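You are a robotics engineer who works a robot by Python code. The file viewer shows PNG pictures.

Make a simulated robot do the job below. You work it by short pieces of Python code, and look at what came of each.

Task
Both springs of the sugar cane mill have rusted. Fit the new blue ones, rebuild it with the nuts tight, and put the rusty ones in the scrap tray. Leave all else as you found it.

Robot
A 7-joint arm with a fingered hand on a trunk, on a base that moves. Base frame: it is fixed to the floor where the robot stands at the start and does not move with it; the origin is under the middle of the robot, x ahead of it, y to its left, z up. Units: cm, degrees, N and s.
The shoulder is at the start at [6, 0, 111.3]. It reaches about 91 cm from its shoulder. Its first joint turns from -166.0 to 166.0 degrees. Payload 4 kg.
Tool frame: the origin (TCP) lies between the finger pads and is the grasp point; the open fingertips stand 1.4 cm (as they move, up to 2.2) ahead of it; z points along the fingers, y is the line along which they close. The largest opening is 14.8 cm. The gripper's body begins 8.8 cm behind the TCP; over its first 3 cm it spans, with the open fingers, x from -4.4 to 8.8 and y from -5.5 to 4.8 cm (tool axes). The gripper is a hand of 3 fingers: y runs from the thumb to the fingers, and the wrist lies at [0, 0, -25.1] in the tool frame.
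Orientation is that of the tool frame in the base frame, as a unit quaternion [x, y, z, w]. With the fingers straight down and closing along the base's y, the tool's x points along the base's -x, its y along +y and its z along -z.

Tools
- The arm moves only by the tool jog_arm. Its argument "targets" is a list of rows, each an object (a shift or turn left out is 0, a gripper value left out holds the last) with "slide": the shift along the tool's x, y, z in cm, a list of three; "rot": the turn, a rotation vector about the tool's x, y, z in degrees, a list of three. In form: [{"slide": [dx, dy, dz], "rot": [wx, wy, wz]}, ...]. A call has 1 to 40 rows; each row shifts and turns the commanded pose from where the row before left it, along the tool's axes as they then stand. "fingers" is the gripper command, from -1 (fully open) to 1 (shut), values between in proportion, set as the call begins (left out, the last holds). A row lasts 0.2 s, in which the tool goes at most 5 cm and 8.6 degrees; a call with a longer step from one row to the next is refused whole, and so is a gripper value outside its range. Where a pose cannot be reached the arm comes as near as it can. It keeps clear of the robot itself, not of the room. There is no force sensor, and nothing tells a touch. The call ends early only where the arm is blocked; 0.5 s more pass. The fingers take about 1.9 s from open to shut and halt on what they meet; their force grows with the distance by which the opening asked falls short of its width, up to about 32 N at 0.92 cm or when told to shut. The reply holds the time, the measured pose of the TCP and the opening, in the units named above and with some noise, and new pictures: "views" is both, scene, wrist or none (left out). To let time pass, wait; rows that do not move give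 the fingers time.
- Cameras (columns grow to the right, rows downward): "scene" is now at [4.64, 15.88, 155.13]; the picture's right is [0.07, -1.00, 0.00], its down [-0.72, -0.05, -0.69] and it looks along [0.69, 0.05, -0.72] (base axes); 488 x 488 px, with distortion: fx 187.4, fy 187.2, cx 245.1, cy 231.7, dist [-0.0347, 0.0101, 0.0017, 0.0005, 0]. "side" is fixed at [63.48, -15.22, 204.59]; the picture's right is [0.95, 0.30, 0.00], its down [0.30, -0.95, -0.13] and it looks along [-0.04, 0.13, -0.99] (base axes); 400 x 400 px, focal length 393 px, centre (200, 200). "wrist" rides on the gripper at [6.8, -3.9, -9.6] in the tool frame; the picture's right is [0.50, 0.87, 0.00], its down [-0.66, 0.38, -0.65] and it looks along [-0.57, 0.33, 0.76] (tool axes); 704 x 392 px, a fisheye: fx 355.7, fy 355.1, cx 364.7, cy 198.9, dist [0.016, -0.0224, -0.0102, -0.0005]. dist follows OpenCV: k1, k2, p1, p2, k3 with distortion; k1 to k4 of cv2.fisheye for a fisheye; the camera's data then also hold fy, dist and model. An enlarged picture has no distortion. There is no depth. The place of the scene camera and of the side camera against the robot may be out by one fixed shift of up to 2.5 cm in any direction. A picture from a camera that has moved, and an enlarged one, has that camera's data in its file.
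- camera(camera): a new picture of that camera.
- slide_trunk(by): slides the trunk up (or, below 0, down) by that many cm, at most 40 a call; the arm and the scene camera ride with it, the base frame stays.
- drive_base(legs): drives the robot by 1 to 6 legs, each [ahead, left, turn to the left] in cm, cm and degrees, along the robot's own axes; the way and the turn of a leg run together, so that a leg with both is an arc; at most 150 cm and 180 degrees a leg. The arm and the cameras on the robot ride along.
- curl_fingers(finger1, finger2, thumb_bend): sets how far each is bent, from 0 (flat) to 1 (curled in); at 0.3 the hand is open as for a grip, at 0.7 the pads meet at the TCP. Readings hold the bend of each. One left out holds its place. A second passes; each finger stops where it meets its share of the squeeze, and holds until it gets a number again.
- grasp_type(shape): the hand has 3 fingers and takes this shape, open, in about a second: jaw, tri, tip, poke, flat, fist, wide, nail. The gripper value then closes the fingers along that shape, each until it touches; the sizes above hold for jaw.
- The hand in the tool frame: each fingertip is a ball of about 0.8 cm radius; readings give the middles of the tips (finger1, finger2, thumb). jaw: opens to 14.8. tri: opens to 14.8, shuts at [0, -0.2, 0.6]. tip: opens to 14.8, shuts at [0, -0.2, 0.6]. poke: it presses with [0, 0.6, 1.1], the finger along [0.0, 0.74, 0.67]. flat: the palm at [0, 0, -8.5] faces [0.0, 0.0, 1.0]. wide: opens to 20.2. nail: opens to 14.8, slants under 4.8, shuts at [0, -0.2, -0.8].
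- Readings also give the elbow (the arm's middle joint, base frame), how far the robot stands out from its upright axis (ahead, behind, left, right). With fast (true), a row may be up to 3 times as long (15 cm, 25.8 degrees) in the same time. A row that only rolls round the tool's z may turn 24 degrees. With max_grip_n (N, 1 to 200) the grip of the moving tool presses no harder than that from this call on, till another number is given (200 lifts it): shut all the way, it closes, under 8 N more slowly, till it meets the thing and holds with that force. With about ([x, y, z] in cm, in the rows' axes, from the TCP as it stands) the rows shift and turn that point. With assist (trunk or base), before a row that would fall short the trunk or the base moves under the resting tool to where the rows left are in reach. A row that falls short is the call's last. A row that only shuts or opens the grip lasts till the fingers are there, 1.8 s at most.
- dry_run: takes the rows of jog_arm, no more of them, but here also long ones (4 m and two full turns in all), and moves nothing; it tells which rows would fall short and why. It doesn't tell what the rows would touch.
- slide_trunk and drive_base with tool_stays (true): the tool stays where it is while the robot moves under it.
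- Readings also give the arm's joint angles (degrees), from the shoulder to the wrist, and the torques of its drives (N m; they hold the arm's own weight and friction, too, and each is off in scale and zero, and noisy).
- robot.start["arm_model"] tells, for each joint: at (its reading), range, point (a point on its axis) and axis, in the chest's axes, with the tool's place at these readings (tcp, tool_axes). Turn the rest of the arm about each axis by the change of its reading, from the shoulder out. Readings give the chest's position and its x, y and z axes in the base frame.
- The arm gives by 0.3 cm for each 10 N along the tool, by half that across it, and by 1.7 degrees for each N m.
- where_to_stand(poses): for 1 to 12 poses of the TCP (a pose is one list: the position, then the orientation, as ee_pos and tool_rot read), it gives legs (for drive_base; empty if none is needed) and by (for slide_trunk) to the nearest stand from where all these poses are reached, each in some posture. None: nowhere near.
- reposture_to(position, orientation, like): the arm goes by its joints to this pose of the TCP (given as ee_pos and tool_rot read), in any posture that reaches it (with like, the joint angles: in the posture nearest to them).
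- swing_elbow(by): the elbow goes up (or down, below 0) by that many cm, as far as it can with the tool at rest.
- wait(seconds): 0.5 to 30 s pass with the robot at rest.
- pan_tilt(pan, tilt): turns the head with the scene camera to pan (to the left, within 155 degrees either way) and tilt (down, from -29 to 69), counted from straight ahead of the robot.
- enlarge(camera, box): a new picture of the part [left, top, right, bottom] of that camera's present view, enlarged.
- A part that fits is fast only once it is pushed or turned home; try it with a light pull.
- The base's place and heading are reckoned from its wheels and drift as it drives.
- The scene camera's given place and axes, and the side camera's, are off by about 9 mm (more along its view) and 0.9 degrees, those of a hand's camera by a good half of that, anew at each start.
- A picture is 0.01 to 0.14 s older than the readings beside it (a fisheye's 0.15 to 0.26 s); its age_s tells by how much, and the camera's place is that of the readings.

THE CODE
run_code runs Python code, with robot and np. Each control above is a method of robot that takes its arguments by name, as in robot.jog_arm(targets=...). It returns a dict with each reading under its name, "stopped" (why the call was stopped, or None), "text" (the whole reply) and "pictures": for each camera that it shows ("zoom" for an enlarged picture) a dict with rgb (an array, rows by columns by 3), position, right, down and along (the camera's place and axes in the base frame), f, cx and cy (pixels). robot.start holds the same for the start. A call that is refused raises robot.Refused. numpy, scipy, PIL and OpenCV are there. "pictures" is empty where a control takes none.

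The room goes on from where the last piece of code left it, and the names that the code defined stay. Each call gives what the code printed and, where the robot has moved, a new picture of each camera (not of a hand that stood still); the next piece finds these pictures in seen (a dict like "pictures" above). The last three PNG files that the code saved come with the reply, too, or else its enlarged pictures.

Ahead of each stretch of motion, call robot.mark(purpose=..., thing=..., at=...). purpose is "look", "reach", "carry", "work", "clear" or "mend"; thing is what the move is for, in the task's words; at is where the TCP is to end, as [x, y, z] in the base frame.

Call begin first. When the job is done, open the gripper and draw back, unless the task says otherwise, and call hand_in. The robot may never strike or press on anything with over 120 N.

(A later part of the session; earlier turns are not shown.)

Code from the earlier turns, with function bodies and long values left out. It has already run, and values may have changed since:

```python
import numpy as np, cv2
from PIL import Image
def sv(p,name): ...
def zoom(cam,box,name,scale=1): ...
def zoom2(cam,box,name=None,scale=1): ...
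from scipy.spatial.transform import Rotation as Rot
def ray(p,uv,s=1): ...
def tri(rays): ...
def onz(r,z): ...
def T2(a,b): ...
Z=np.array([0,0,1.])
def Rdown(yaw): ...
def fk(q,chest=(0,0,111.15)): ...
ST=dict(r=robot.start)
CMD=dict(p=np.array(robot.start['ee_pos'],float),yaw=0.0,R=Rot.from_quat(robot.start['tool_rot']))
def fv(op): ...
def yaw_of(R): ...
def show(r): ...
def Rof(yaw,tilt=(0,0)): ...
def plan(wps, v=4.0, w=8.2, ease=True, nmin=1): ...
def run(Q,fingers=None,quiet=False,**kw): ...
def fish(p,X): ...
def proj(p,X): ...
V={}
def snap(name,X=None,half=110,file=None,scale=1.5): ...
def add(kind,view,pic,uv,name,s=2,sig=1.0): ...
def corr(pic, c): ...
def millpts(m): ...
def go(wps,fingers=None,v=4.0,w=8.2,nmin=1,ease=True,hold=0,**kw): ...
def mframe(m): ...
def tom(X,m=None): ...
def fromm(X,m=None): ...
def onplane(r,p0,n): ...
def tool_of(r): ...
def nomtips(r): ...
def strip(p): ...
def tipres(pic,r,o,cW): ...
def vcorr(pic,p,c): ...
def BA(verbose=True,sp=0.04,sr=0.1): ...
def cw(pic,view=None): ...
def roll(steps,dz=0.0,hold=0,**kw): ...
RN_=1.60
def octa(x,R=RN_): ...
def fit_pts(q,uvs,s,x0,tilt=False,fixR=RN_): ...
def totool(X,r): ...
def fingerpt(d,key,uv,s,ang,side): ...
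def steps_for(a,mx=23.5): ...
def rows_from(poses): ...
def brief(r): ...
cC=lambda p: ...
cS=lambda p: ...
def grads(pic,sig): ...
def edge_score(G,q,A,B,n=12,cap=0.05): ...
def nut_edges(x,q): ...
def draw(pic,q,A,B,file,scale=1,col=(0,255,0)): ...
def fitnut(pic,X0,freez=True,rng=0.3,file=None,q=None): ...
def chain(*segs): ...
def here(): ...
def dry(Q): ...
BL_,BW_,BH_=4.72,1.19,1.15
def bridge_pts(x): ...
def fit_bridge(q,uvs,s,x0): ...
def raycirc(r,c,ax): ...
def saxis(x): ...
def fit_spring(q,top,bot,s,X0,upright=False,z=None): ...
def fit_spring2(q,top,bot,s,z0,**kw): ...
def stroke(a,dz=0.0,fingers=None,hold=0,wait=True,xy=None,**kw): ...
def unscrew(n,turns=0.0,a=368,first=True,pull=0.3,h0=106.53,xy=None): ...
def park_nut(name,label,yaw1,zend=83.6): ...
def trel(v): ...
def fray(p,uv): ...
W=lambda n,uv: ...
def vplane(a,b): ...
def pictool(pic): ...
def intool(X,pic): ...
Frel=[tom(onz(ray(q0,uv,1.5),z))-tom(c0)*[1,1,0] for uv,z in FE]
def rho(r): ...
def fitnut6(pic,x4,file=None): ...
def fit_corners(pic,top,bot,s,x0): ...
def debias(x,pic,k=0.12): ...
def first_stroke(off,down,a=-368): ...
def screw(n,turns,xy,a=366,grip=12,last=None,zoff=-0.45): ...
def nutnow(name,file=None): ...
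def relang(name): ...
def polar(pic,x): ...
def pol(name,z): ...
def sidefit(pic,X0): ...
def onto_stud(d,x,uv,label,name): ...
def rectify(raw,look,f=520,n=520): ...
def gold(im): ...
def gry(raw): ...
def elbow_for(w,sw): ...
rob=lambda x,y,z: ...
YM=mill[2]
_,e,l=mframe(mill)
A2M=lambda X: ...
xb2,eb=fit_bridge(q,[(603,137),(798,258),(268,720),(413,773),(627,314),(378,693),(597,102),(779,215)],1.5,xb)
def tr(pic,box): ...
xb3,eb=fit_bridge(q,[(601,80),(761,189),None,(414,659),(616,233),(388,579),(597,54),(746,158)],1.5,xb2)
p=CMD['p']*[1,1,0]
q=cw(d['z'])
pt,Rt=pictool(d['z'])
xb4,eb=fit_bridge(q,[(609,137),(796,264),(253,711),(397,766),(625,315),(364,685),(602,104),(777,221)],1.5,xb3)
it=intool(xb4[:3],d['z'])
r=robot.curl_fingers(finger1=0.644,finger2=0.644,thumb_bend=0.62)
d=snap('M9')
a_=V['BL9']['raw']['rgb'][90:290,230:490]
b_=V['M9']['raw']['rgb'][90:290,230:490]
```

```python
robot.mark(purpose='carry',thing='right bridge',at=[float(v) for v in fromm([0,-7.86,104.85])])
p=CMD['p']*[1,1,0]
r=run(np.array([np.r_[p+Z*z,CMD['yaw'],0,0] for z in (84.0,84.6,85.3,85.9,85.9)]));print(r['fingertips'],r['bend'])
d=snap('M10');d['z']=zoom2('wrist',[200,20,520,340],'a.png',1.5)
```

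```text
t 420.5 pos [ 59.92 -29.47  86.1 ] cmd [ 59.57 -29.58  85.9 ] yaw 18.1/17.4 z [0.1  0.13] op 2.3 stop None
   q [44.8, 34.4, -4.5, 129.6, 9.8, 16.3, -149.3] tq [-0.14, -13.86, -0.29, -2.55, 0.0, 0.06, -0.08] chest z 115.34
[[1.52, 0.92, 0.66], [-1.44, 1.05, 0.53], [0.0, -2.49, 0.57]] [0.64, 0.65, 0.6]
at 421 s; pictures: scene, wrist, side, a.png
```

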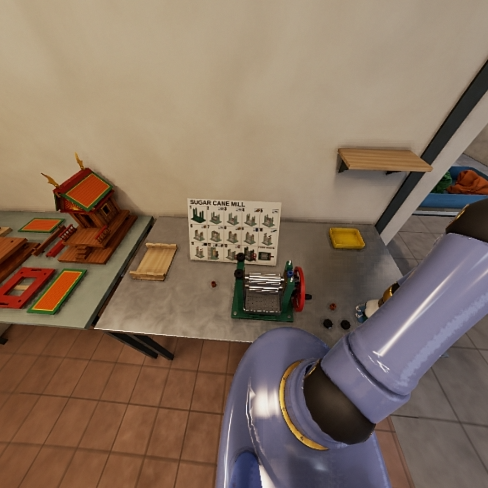

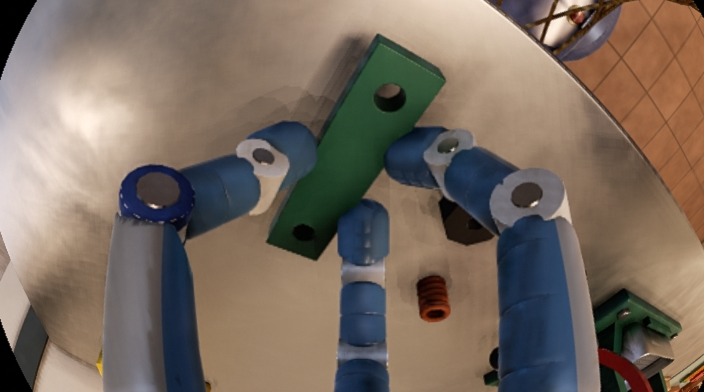

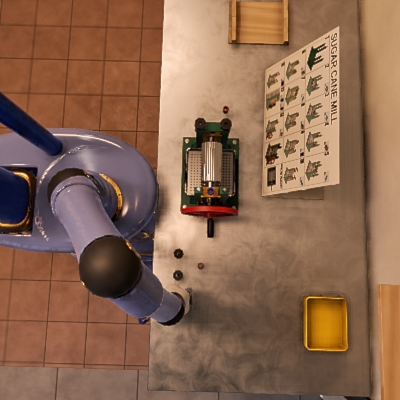

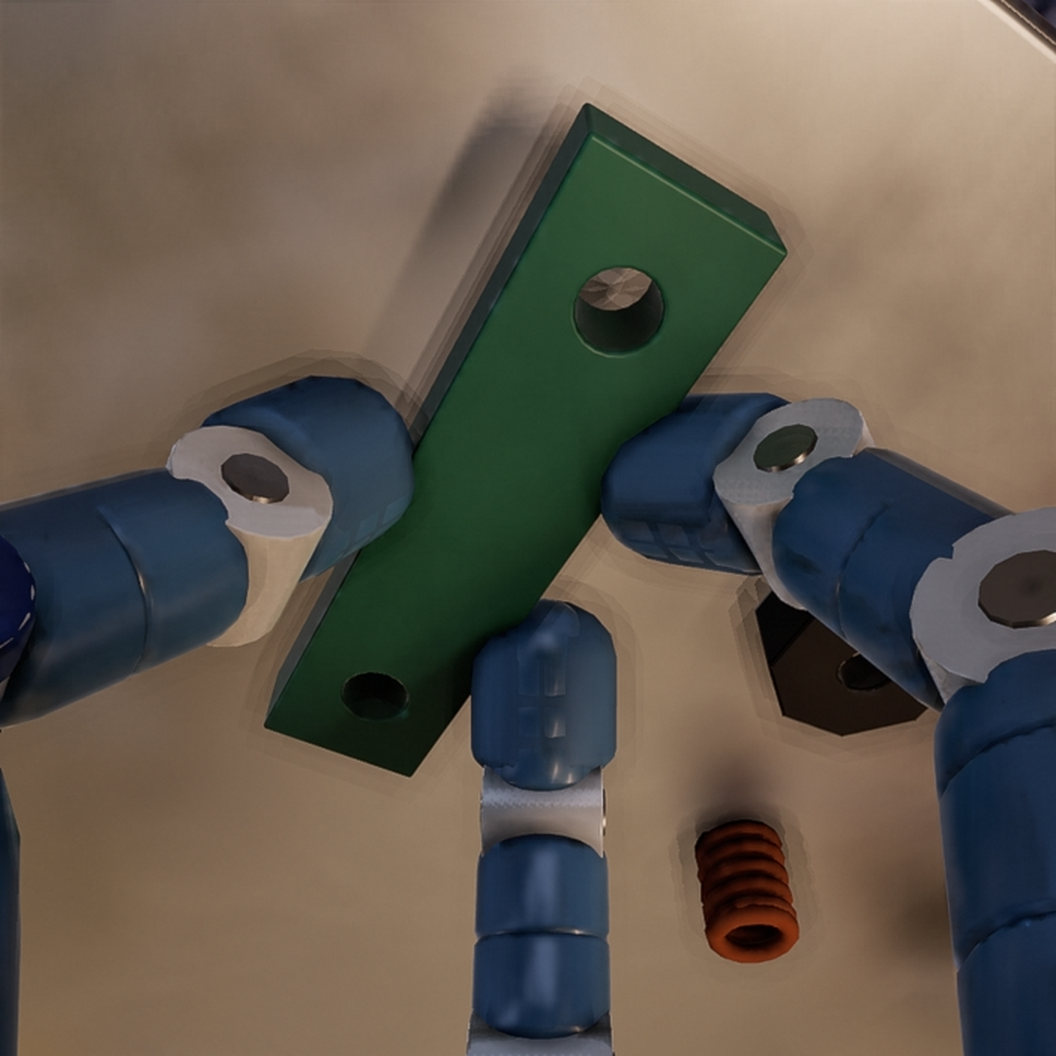

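```python
q=cw(d['z']);pt,Rt=pictool(d['z'])
xb5,eb=fit_bridge(q,[(593,136),(788,253),(264,726),(411,777),(618,310),(375,696),(587,102),(768,211)],1.5,xb4+[0,0,2.4,0,0,0])
itb=intool(xb5[:3],d['z']);dyaw=xb5[3]-yaw_of(Rt);print(xb5,eb,'in tool',itb,'rel yaw',dyaw)
yw=YM-dyaw-0.35
tp=(fromm([0,-8.58,0])-Rdown(YM-dyaw).apply([itb[0],itb[1],0]))*[1,1,0]
Q=plan([(CMD['p']+[0,.6,6],CMD['yaw']),(fromm([-6,-29,103]),17),(fromm([-2,-16,109.3]),yw),(tp+Z*109.2,yw),(tp+Z*107.8,yw)],v=3.2)
print(np.round([tom(k[:3]) for k in Q],1))
if dry(Q):
    r=run(np.vstack([Q,Q[-1:],Q[-1:]]));print(r['fingertips'])
    d=snap('M11');d['z']=zoom2('wrist',[200,0,520,320],'a.png',1.5)
```

```text
[ 60.1  -30.23  85.5   17.95  -1.22  -1.03] 0.915271247478206 in tool [ 0.07 -0.77  0.51] rel yaw 0.02780825489292127
[[ -9.4 -37.5  87.6]
 [ -9.3 -37.2  90.7]
 [ -9.1 -36.5  93.7]
 [ -8.5 -35.1  96.4]
 [ -7.7 -33.4  98.8]
 [ -6.8 -31.3 101. ]
 [ -6.  -29.1 102.9]
 [ -5.3 -26.7 104.8]
 [ -4.5 -24.2 106.4]
 [ -3.7 -21.6 107.9]
 [ -2.9 -18.8 108.9]
 [ -2.  -15.9 109.3]
 [ -1.2 -12.9 109.3]
 [ -0.4  -9.9 109.3]
 [  0.1  -7.8 109. ]
 [  0.1  -7.8 107.8]]
16 every row is in reach
t 424.4 pos [ 60.02   1.76 107.87] cmd [ 60.12   1.63 107.8 ] yaw 16.8/16.3 z [0.11 0.02] op 2.25 stop None
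   q [8.7, -0.1, 15.8, 125.9, 0.1, 54.0, -83.2] tq [0.49, -8.29, -0.23, -5.27, 0.1, -0.05, -0.11] chest z 115.34
[[1.5, 0.9, 0.58], [-1.46, 1.01, 0.52], [0.0, -2.49, 0.57]]
at 424 s; pictures: scene, wrist, side, a.png
```

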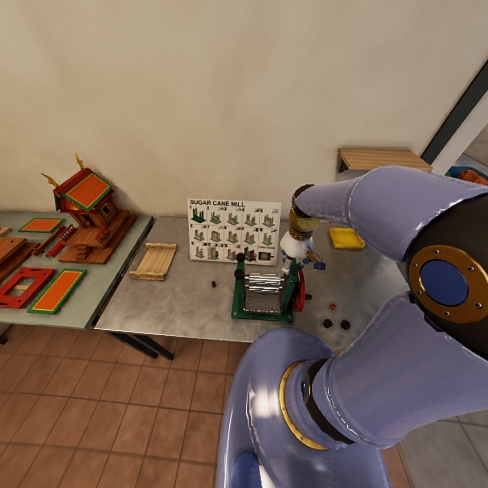

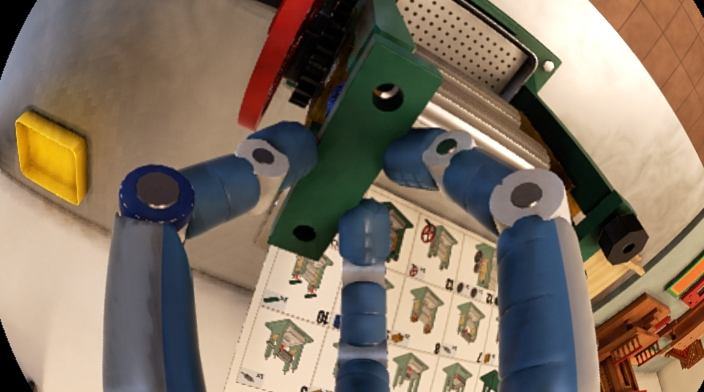

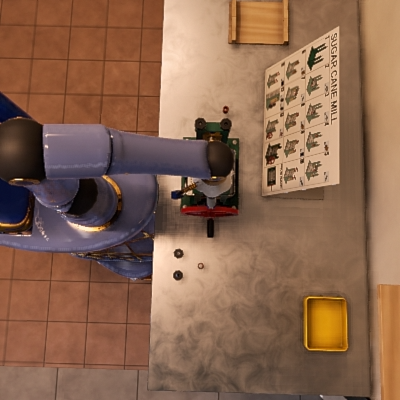

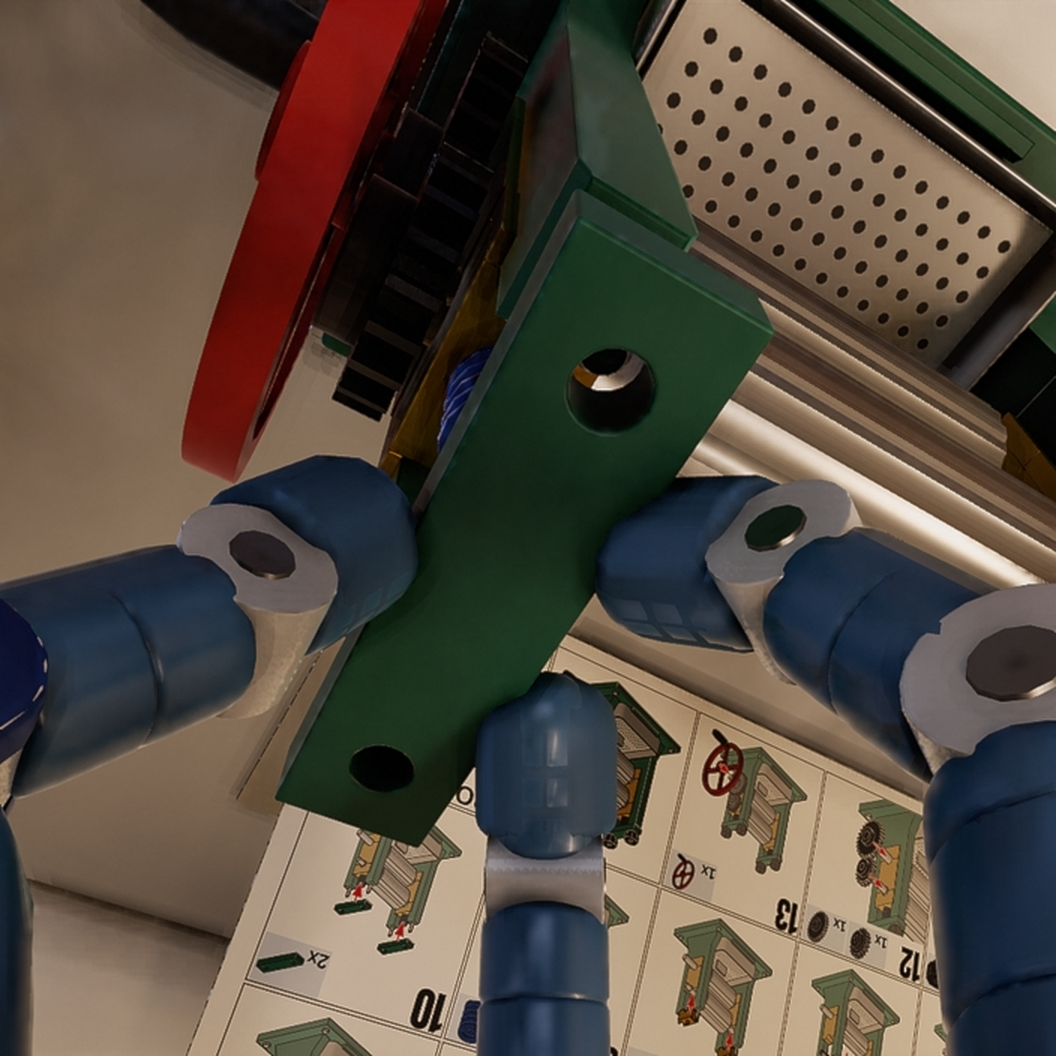

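```python
q=cw(d['z']);pt,Rt=pictool(d['z'])
xb6,eb=fit_bridge(q,[(581,218),(774,331),(275,799),(415,846),(611,390),(381,768),(575,188),(757,291)],1.5,np.r_[fromm([0,-8.58,107.3]),YM,0,0])
print(xb6,eb,'in tool',intool(xb6[:3],d['z']),pt,yaw_of(Rt))
bp=bridge_pts(xb6);Rb=Rot.from_euler('ZYX',xb6[3:],degrees=True);hb=bp[4:6]+Rb.apply([0,0,-BH_])
print('hole bottoms',[np.round(tom(h)-[0,-8.58,0],2) for h in hb])
for F,uv in zip(Frel,[(592,176),(697,236),(497,315)]):
    print(F,tom(onz(ray(q,uv,1.5),F[2]))-[0,-8.58,0]-F)
d['z2']=zoom2('wrist',[310,10,450,150],'a.png',1.5)
```

```text
[ 60.09   0.77 107.4   17.75  -1.11  -0.77] 0.7897834109672204 in tool [ 0.05 -0.8   0.51] [ 59.91   1.54 107.91] 16.832234100336944
hole bottoms [array([ -3.5 ,  -0.12, 106.18]), array([  3.14,  -0.  , 106.31])]
[ -4.52  -0.81 103.37] [-0.01 -0.    0.  ]
[ -4.58   0.9  103.1 ] [0.03 0.01 0.  ]
[ -2.18  -1.03 103.1 ] [0.01 0.02 0.  ]
at 424 s; pictures: a.png
```

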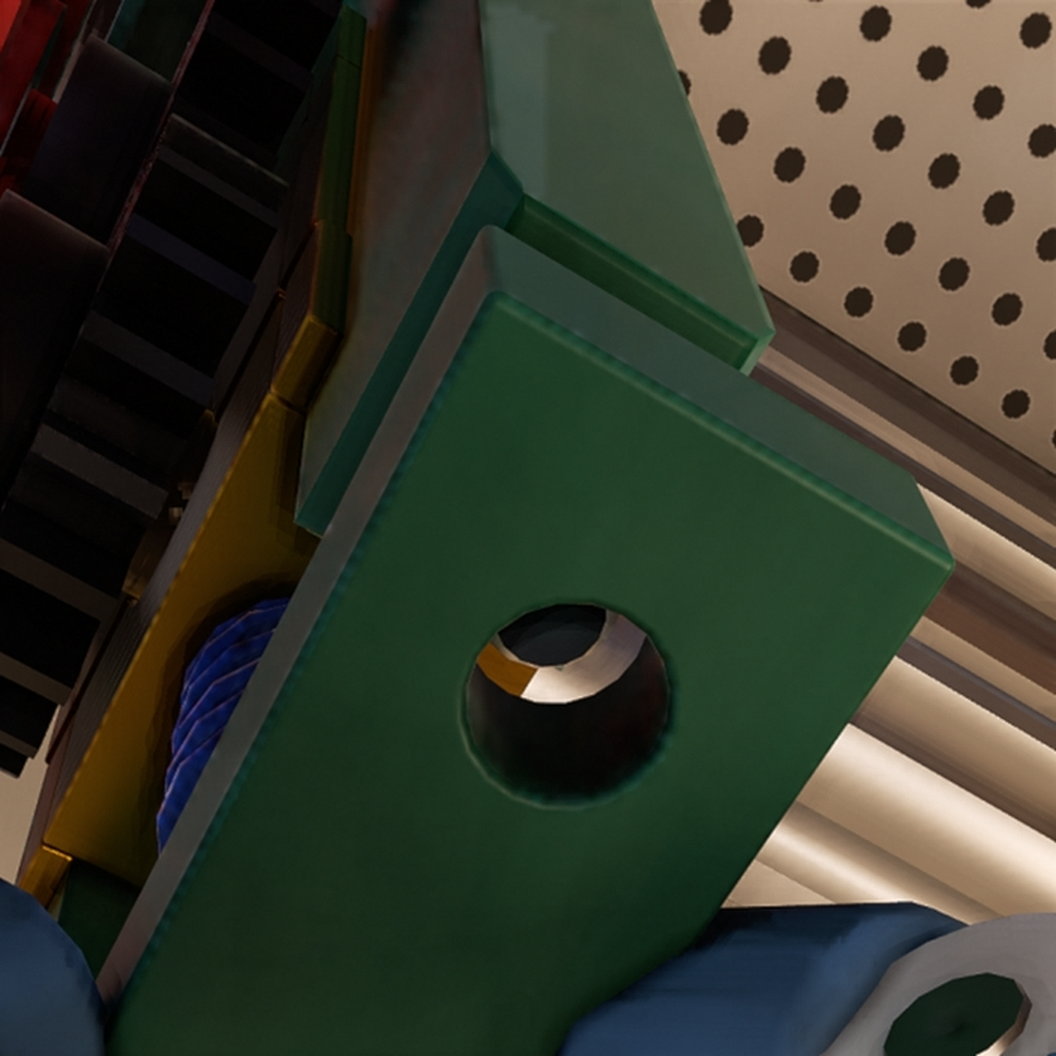

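```python
p=(CMD['p']+0.19*e+0.06*l)*[1,1,0];yw=CMD['yaw']-0.7
r=run(np.array([np.r_[p+Z*z,yw,0,0] for z in (107.75,107.55,107.25,106.85,106.4,106.4,106.4)]));print(r['fingertips'])
d=snap('M12');d['z']=zoom2('wrist',[200,0,520,320],'a.png',1.5)
```

```text
t 425.9 pos [ 60.25   1.79 106.55] cmd [ 60.28   1.74 106.4 ] yaw 15.9/15.6 z [-0.11 -0.02] op 2.24 stop None
   q [8.6, 1.8, 15.8, 126.8, -0.5, 51.4, -81.9] tq [0.77, -8.68, -0.77, -4.92, -0.48, -0.1, -0.09] chest z 115.34
[[1.49, 0.93, 0.48], [-1.46, 1.01, 0.52], [-0.02, -2.49, 0.55]]
at 426 s; pictures: scene, wrist, side, a.png
```

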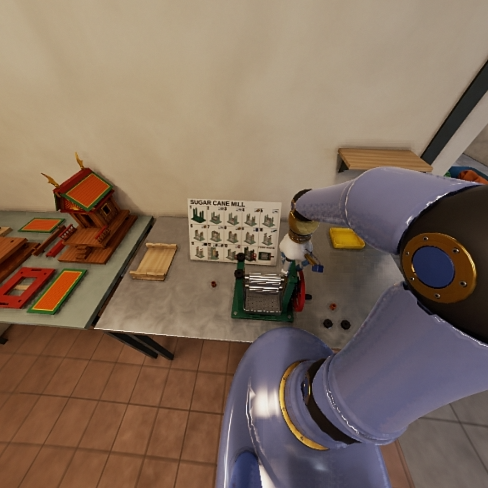

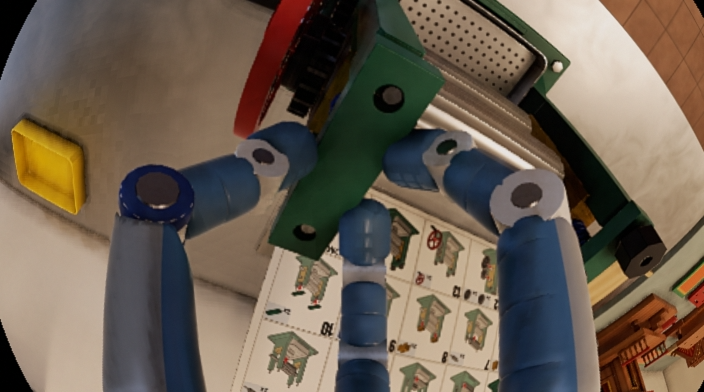

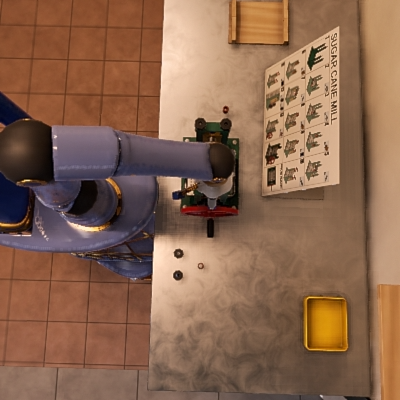

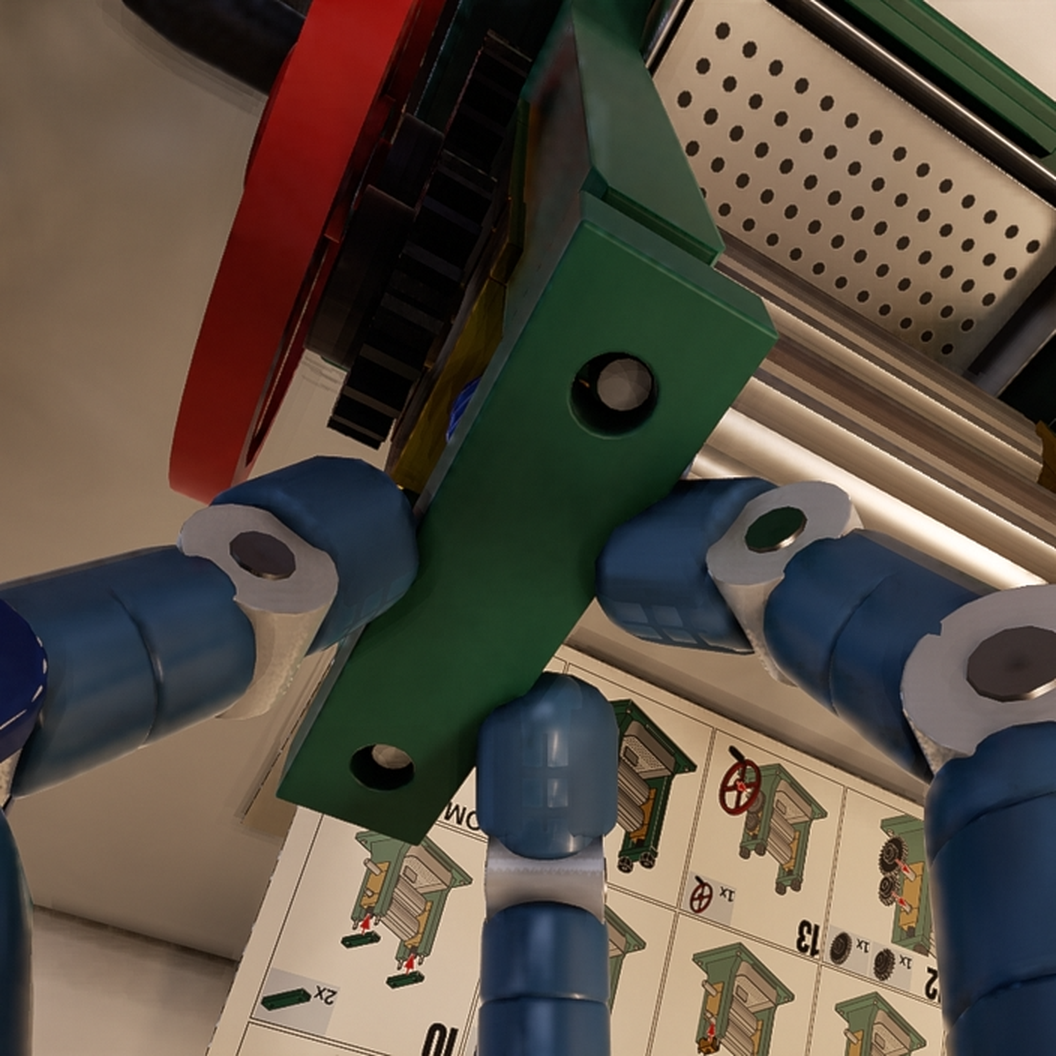

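```python
p=(CMD['p']+0.07*l-0.02*e)*[1,1,0];yw=CMD['yaw']
r=run(np.array([np.r_[p+Z*z,yw,0,0] for z in (105.95,105.45,105.1,104.88,104.88,104.88)]));print(r['fingertips'])
d=snap('M13');d['z']=zoom2('wrist',[200,0,520,320],'a.png',1.5)
```

```text
t 427.6 pos [ 60.32   1.6  105.23] cmd [ 60.24   1.8  104.88] yaw 16.0/15.6 z [0. 0.] op 2.56 stop None
   q [8.5, 3.3, 15.7, 128.0, -1.2, 48.6, -81.4] tq [0.24, -7.05, -0.45, -3.9, -0.17, -0.13, -0.03] chest z 115.34
[[1.82, 1.04, 0.7], [-1.79, 1.26, 0.73], [0.02, -2.54, 0.7]]
at 428 s; pictures: scene, wrist, side, a.png
```

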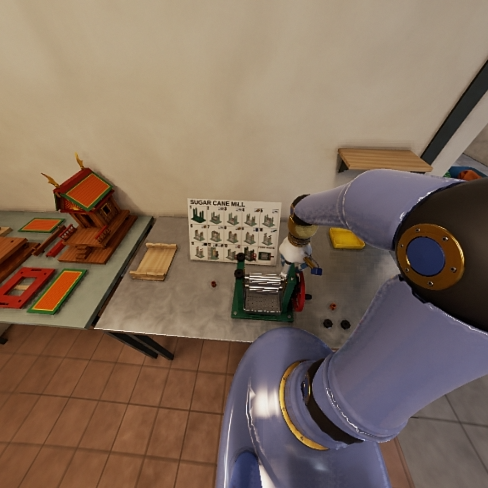

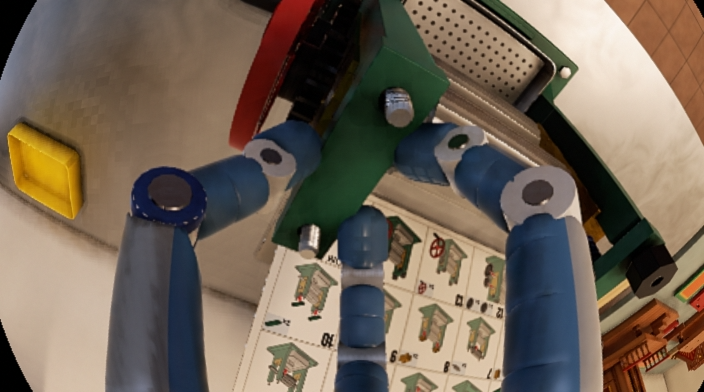

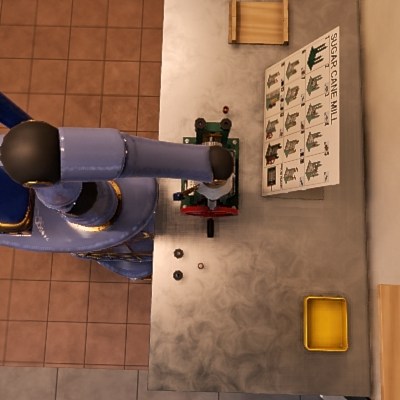

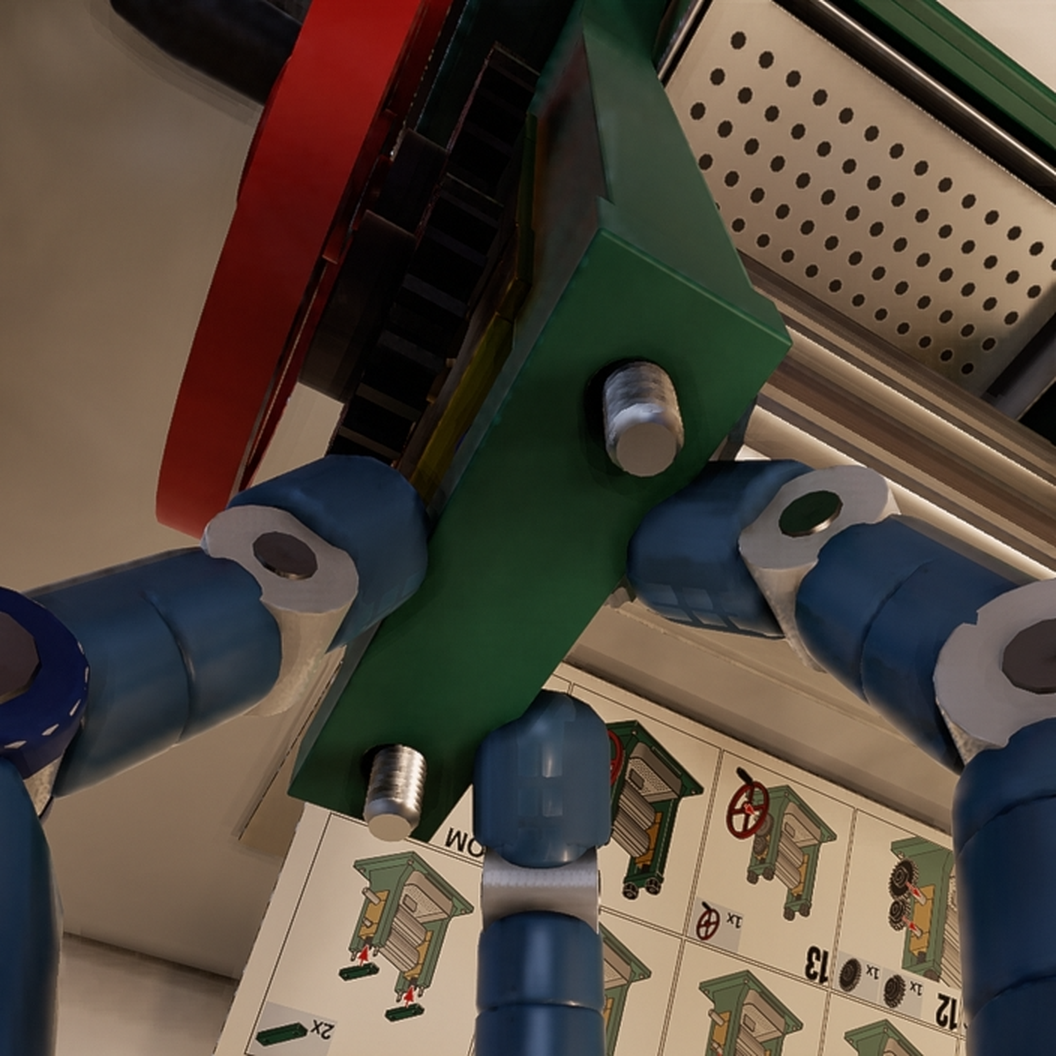

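```python
q=cw(d['z']);pt,Rt=pictool(d['z'])
xb7,eb=fit_bridge(q,[(602,230),(793,343),(288,793),(427,842),None,None,(598,198),(774,301)],1.5,np.r_[fromm([0,-8.58,104.6]),YM,0,0]);print(xb7,eb,pt)
s_n=onz(ray(q,(645,449),1.5),xb7[2]+1.22);s_f=onz(ray(q,(390,826),1.5),xb7[2]+1.22);print(tom(s_n),tom(s_f),np.linalg.norm(s_n-s_f),tom(xb7[:3]))
NRF=np.r_[58.2,-23.4,0]
p0=CMD['p'].copy()
Q=plan([(p0+Z*3.6,CMD['yaw']),(fromm([-2,-16,108.3]),18),(fromm([-6.5,-27,100]),20),(NRF+Z*92,20),(NRF+Z*87.5,20)],v=4.2)
print(np.round([tom(k[:3]) for k in Q],1))
dry(np.vstack([Q,[np.r_[NRF+Z*83.6,20,0,0]]]))
```

```text
[ 60.48   1.09 104.46  16.53  -0.06  -0.46] 0.6853871483918362 [ 60.37   1.66 105.06]
[ -3.14  -8.37 105.68] [  3.53  -8.37 105.68] 6.665301777276828 [  0.27  -8.43 104.46]
[[  0.2  -7.7 107. ]
 [ -0.4 -10.  108.4]
 [ -1.3 -13.7 108.4]
 [ -2.4 -17.3 108.1]
 [ -3.6 -20.6 106.5]
 [ -4.8 -23.4 104.1]
 [ -6.  -25.9 101.4]
 [ -7.1 -28.2  98.5]
 [ -8.3 -30.2  95.5]
 [ -9.  -31.2  91.9]
 [ -9.  -31.2  89. ]
 [ -9.  -31.2  87.5]]
13 every row is in reach
at 428 s; pictures: scene, wrist, side
```

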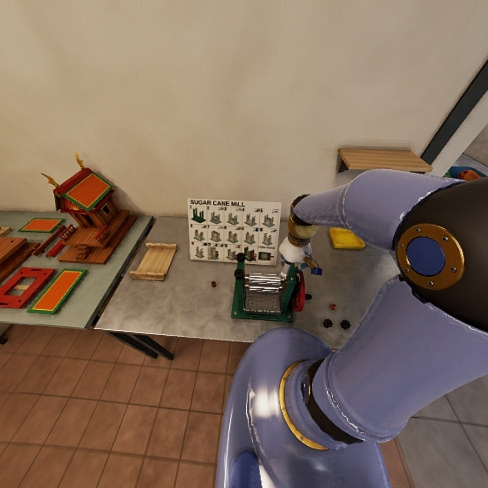

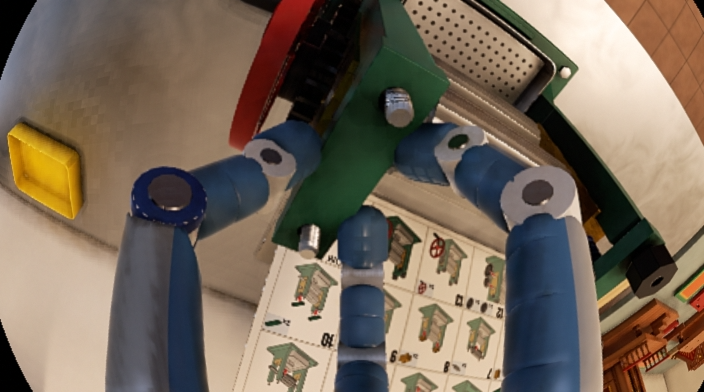

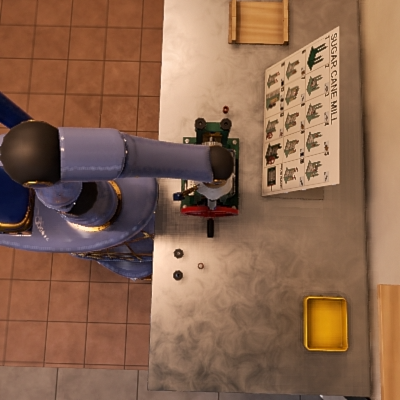

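```python
robot.mark(purpose='clear',thing='right bridge',at=[60.2,1.8,108.4])
Q1=np.vstack([here(),here()+[0,0,.5,0,0,0]])
robot.mark(purpose='reach',thing='right far nut',at=[58.2,-23.4,83.6])
r=run(np.vstack([Q1,Q,Q[-1:],Q[-1:]]),fingers=fv(4.6))
d=snap('N0');d['z']=zoom2('wrist',[270,30,460,220])
x,s=fitnut(d['z'],np.r_[NRF[:2],83.9],rng=.6,file='a.png');print(x,s,debias(x,d['z']),intool(debias(x,d['z']),d['z']))
```

```text
t 431.7 pos [ 58.39 -23.16  87.53] cmd [ 58.2 -23.4  87.5] yaw 20.4/20.0 z [0.19 0.27] op 4.55 stop None
   q [37.5, 28.4, -3.0, 138.3, 7.4, 13.5, -141.2] tq [0.29, -11.34, 0.28, -1.54, 0.09, -0.07, -0.11] chest z 115.34
[ 58.25 -23.48  83.84  -0.54] 0.6895687818203647 [ 58.29 -23.43  83.73] [ 0.13 -0.16  3.72]
at 432 s; pictures: scene, wrist, side, a.png
```

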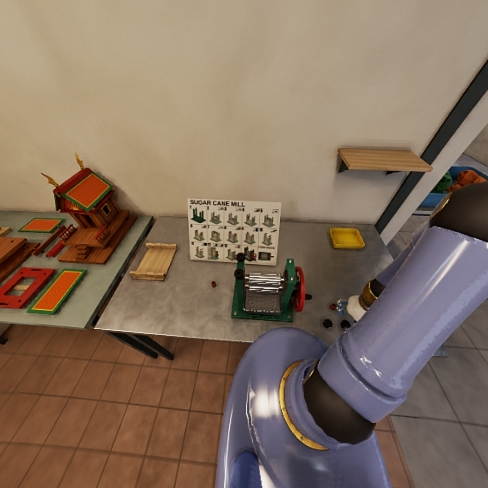

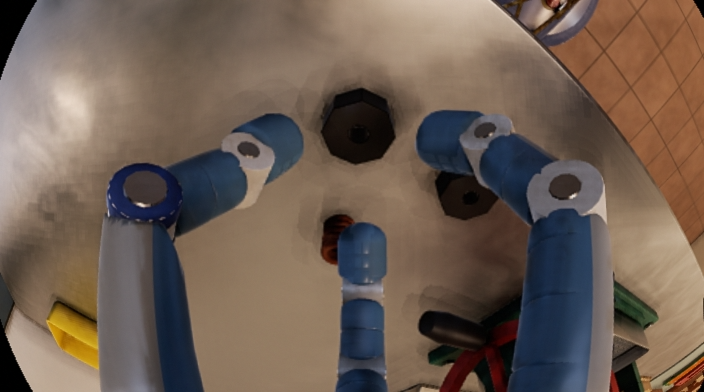

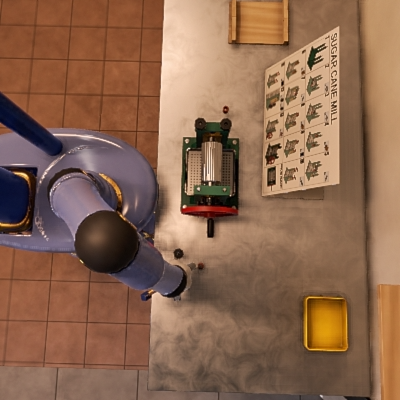

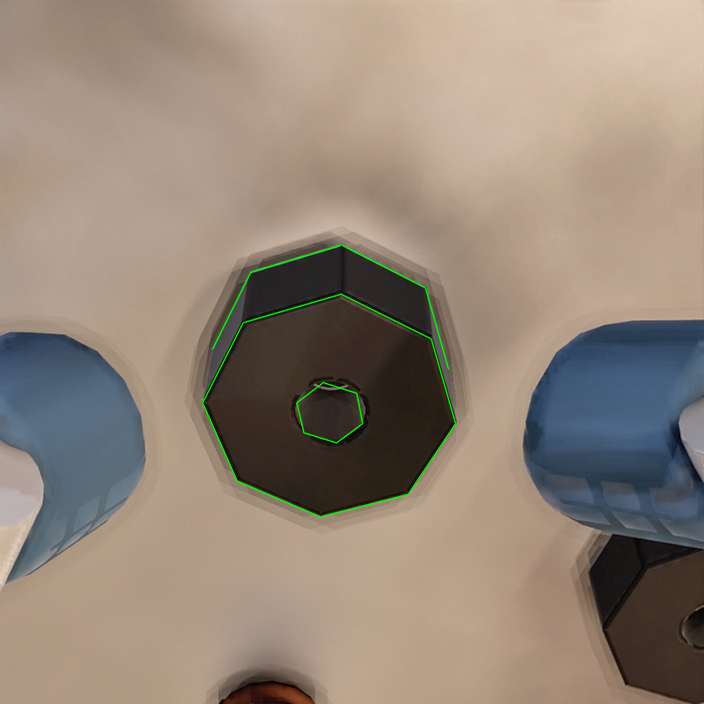

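```python
p=(CMD['p']+CMD['R'].apply([0.13,-0.16,0]))*[1,1,0];yw=CMD['yaw']
r=run(np.array([np.r_[p+Z*z,yw,0,0] for z in (86.4,85.0,84.0,83.6,83.6)]))
r=run(np.vstack([here()]*3),fingers=1.0,max_grip_n=12);print(r['fingertips'])
x=nutnow('N1','a.png');print(intool(debias(x,V['N1']['z']),V['N1']['z']))
```

```text
t 432.8 pos [ 58.37 -23.52  83.53] cmd [ 58.13 -23.59  83.6 ] yaw 20.4/20.0 z [0.19 0.27] op 4.55 stop None
   q [40.0, 36.3, -0.9, 137.0, 7.2, 6.8, -141.7] tq [0.2, -13.79, 0.33, -0.99, 0.08, -0.11, -0.06] chest z 115.34
t 434.6 pos [ 58.35 -23.51  83.56] cmd [ 58.13 -23.59  83.6 ] yaw 20.4/20.0 z [0.19 0.27] op 2.56 stop None
   q [40.0, 36.2, -0.9, 137.1, 7.2, 6.8, -141.7] tq [-0.21, -13.26, 0.1, -1.1, 0.12, -0.03, -0.09] chest z 115.34
[[1.9, 1.09, 0.45], [-1.89, 1.19, 0.54], [0.01, -1.84, 0.61]]
nut [ 58.34 -23.24  83.67] ang 44.4 rel 24.1 hand yaw 20.4 s 0.65
[-0.17  0.37 -0.18]
at 435 s; pictures: scene, wrist, side, a.png
```

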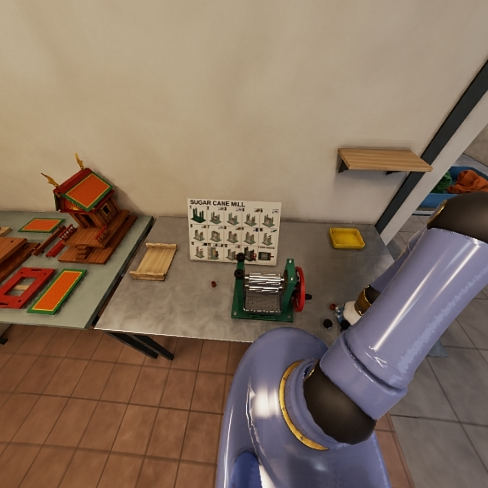

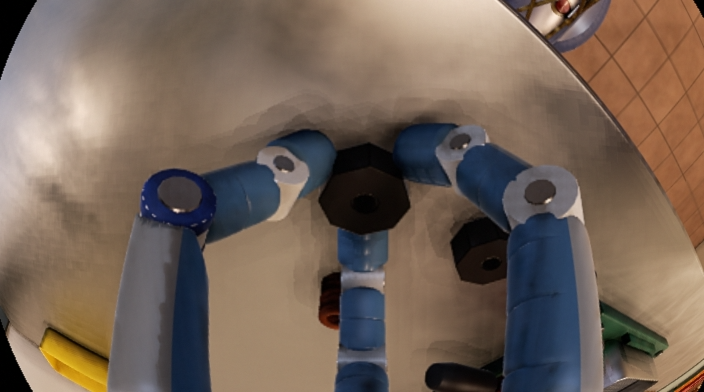

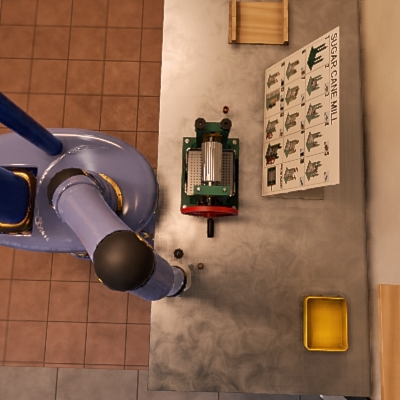

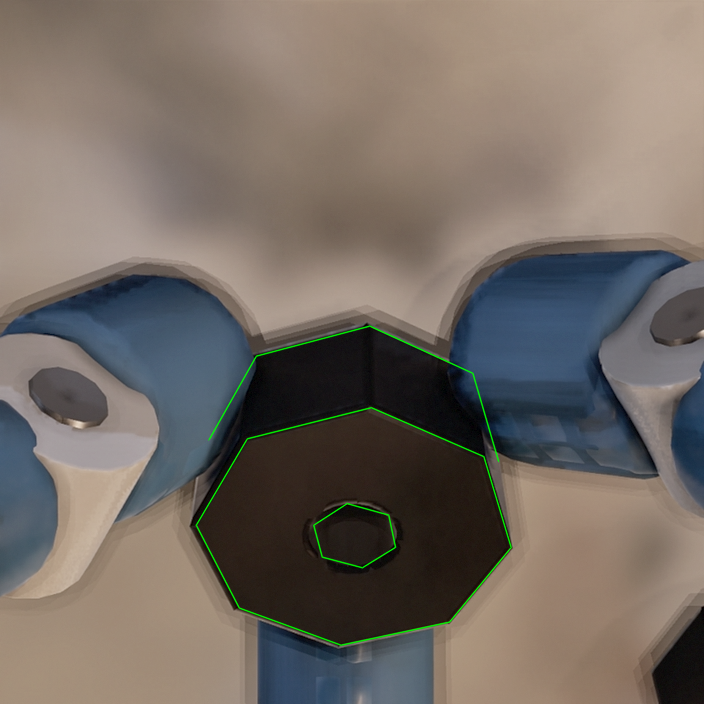

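```python
off=np.array([-0.17,0.37,0]);yw=100
SF=fromm([3.42,-8.5,0]);SN=fromm([-3.24,-8.52,0])
tp=SF-Rdown(yw).apply(off)*[1,1,0]
Q=plan([(CMD['p']+Z*4.5,21),(fromm([-6,-26,102]),42),(fromm([0,-15,110.5]),82),(tp+Z*110.6,yw-2),(tp+Z*109.9,yw)],v=3.8,w=7.5)
print(np.round([np.r_[tom(k[:3]),k[3]] for k in Q],1))
if dry(Q):
    robot.mark(purpose='carry',thing='right far nut',at=[float(tp[0]),float(tp[1]),107.0])
    r=run(np.vstack([Q,Q[-1:],Q[-1:]]));print(r['fingertips'],r["joints allow a turn about the tool's z of"])
    d=snap('N2');d['z']=zoom2('wrist',[270,60,460,250],'b.png',1.5)
    x,s=fitnut(d['z'],np.r_[SF[:2],110.2],rng=.55,file='a.png');print(x,s,intool(debias(x,d['z']),d['z']))
```

```text
[[ -9.1 -31.4  85.6  20.2]
 [ -9.  -31.3  89.3  21.6]
 [ -8.6 -30.6  92.8  24.9]
 [ -7.9 -29.3  96.1  29.7]
 [ -7.  -27.7  99.3  35.6]
 [ -5.9 -25.9 102.2  42.5]
 [ -4.9 -24.  104.6  49.7]
 [ -3.9 -22.2 106.6  56.9]
 [ -2.9 -20.3 108.3  64.1]
 [ -1.8 -18.3 109.6  71.3]
 [ -0.6 -16.1 110.4  78.5]
 [  0.9 -13.5 110.5  85.6]
 [  2.8 -10.4 110.6  91.7]
 [  3.7  -8.8 110.6  97.1]
 [  3.8  -8.7 109.9 100. ]]
15 every row is in reach
t 438.2 pos [ 63.93   1.84 110.09] cmd [ 63.92   1.83 109.9 ] yaw 100.4/100.0 z [0.04 0.41] op 2.56 stop None
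   q [13.1, 4.2, 18.6, 116.8, -1.2, 58.9, -167.8] tq [0.17, -9.58, 0.07, -4.89, 0.15, -0.1, -0.11] chest z 115.34
[[1.9, 1.09, 0.45], [-1.84, 1.04, 0.44], [0.01, -1.84, 0.61]] [340.0, 0.0]
[ 63.61   2.04 110.38  34.78] 0.6014982778956153 [-0.27  0.34 -0.04]
at 438 s; pictures: scene, wrist, side, b.png, a.png
```

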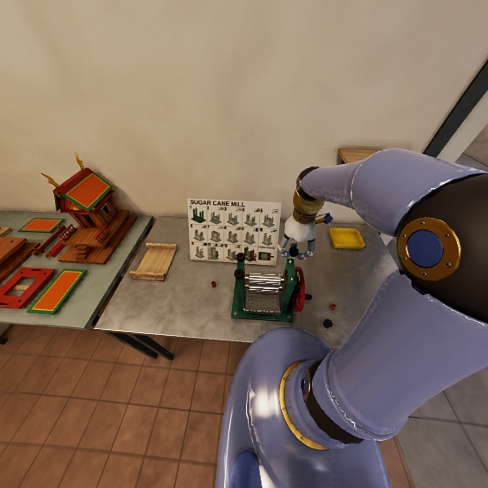

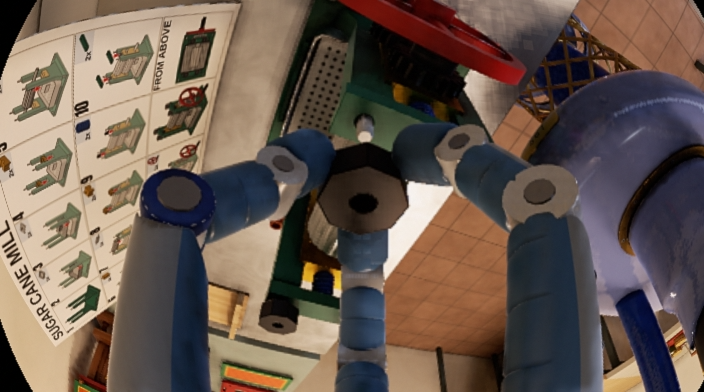

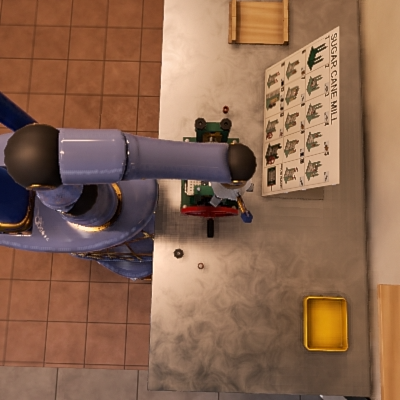

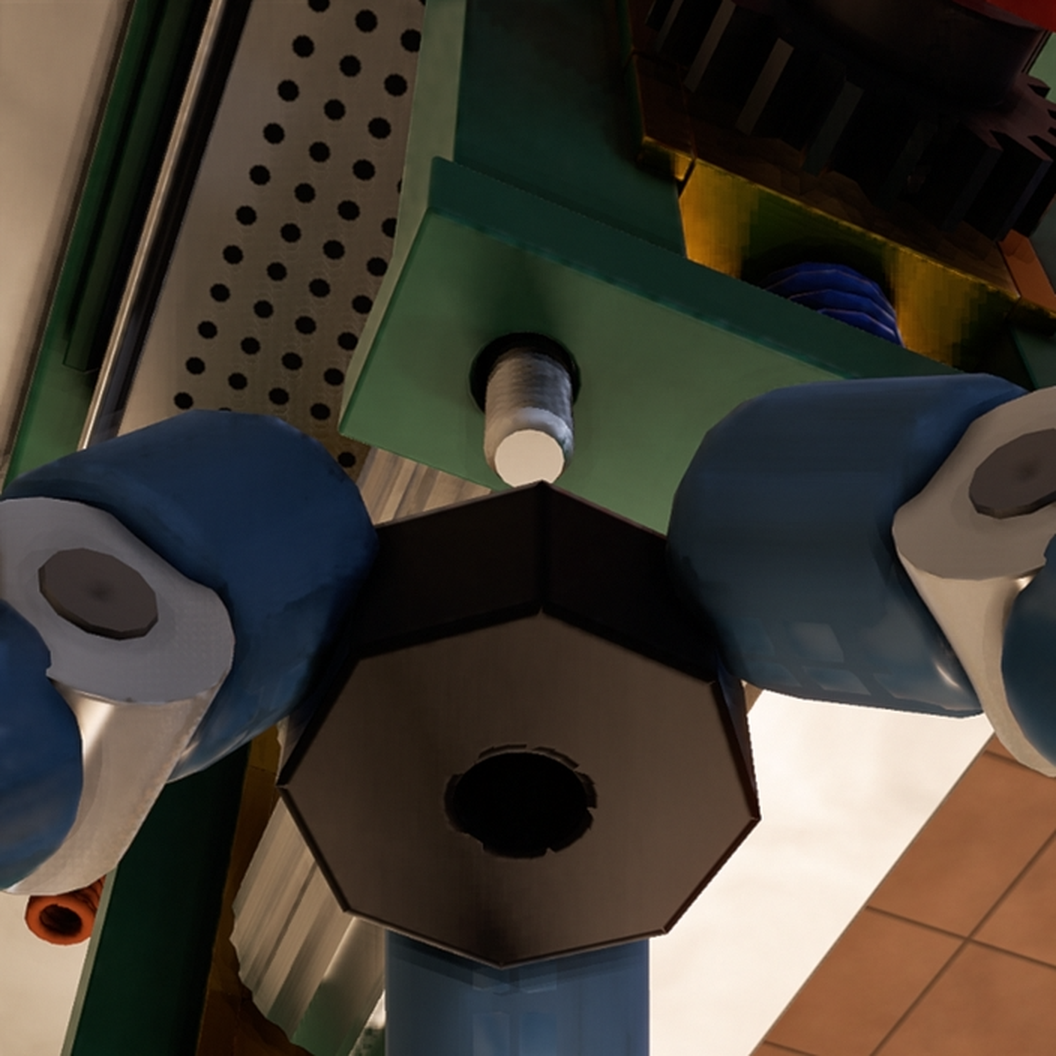

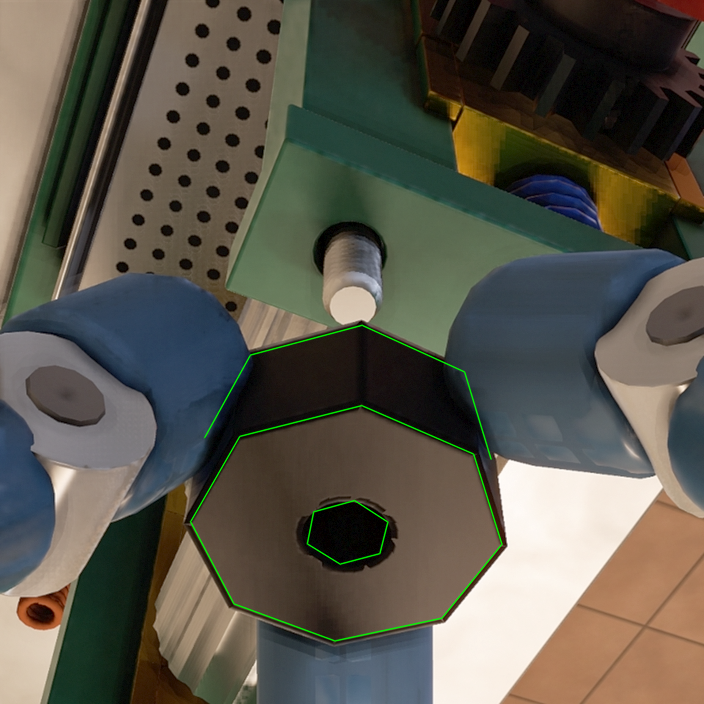

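```python
q=cw(d['z']);pt,Rt=pictool(d['z']);print(pt)
def toolray(pic,uv,s,zt):
    o,dv=ray(cw(pic),uv,s);p_,R_=pictool(pic);o=R_.inv().apply(o-p_);dv=R_.inv().apply(dv);return o+dv*(zt-o[2])/dv[2]
for zt in (4.3,4.4,4.5): print('stud',toolray(d['z'],(529,457),1.5,zt))
cs=[(541,611),(716,682),(760,818),(668,932),(503,968),(345,910),(279,786),(358,657)]
for zt in (-.45,-.33,-.2,-.05):
    C=np.array([toolray(d['z'],u,1.5,zt) for u in cs]);print('nut',zt,C.mean(0),np.round(np.linalg.norm(C-C.mean(0),axis=1),2),'corner top/bottom',C[0],toolray(d['z'],(541,481),1.5,zt+2.0))
```

```text
[ 63.94   1.89 110.25]
stud [-0.13  0.32  4.3 ]
stud [-0.18  0.34  4.4 ]
stud [-0.23  0.37  4.5 ]
nut -0.45 [ 0.01  0.19 -0.45] [1.55 1.58 1.59 1.58 1.58 1.58 1.6  1.57] corner top/bottom [ 1.42 -0.47 -0.45] [ 1.16 -0.31  1.55]
nut -0.33 [-0.08  0.24 -0.33] [1.57 1.6  1.61 1.61 1.6  1.6  1.62 1.59] corner top/bottom [ 1.35 -0.42 -0.33] [ 1.1  -0.27  1.67]
nut -0.2 [-0.18  0.29 -0.2 ] [1.6  1.63 1.64 1.63 1.62 1.62 1.64 1.61] corner top/bottom [ 1.27 -0.38 -0.2 ] [ 1.03 -0.23  1.8 ]
nut -0.05 [-0.29  0.36 -0.05] [1.62 1.65 1.66 1.65 1.65 1.65 1.67 1.63] corner top/bottom [ 1.18 -0.33 -0.05] [ 0.95 -0.19  1.95]
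at 438 s; pictures: none, as the robot has not moved
```

```python
print(RN_)
p=(CMD['p']+CMD['R'].apply([-0.05,0.07,0]))*[1,1,0];zc=106.9
robot.mark(purpose='work',thing='right far nut',at=[float(p[0]),float(p[1]),106.3])
r=run(np.array([np.r_[p+Z*z,CMD['yaw'],0,0] for z in (109.4,zc+1.6,zc+0.9,zc+0.4,zc,zc,zc)]));print(r['fingertips'])
d=snap('N3');d['z']=zoom2('wrist',[270,60,460,250],'b.png',1.5)
x2,s=fitnut(d['z'],np.r_[SF[:2],107.3],rng=.55);x6,s6=fitnut6(d['z'],x2,file='a.png');print(x2,x6,intool(x2[:3],d['z']),pictool(d['z'])[0])
```

```text
1.6
t 439.7 pos [ 63.8    2.08 107.34] cmd [ 63.84   1.86 106.9 ] yaw 100.3/100.0 z [0.28 0.51] op 2.65 stop None
   q [12.6, 6.6, 18.6, 119.8, -2.2, 53.7, -166.6] tq [-0.05, -8.29, 0.35, -3.71, 0.12, -0.05, -0.06] chest z 115.35
[[1.8, 0.99, 0.51], [-1.84, 1.04, 0.44], [0.06, -1.88, 0.59]]
[ 63.66   2.18 107.57  33.87] [ 63.69   2.09 107.7   33.88   0.4    0.56] [-0.07  0.1  -0.41] [ 63.77   2.13 107.17]
at 440 s; pictures: scene, wrist, side, b.png, a.png
```

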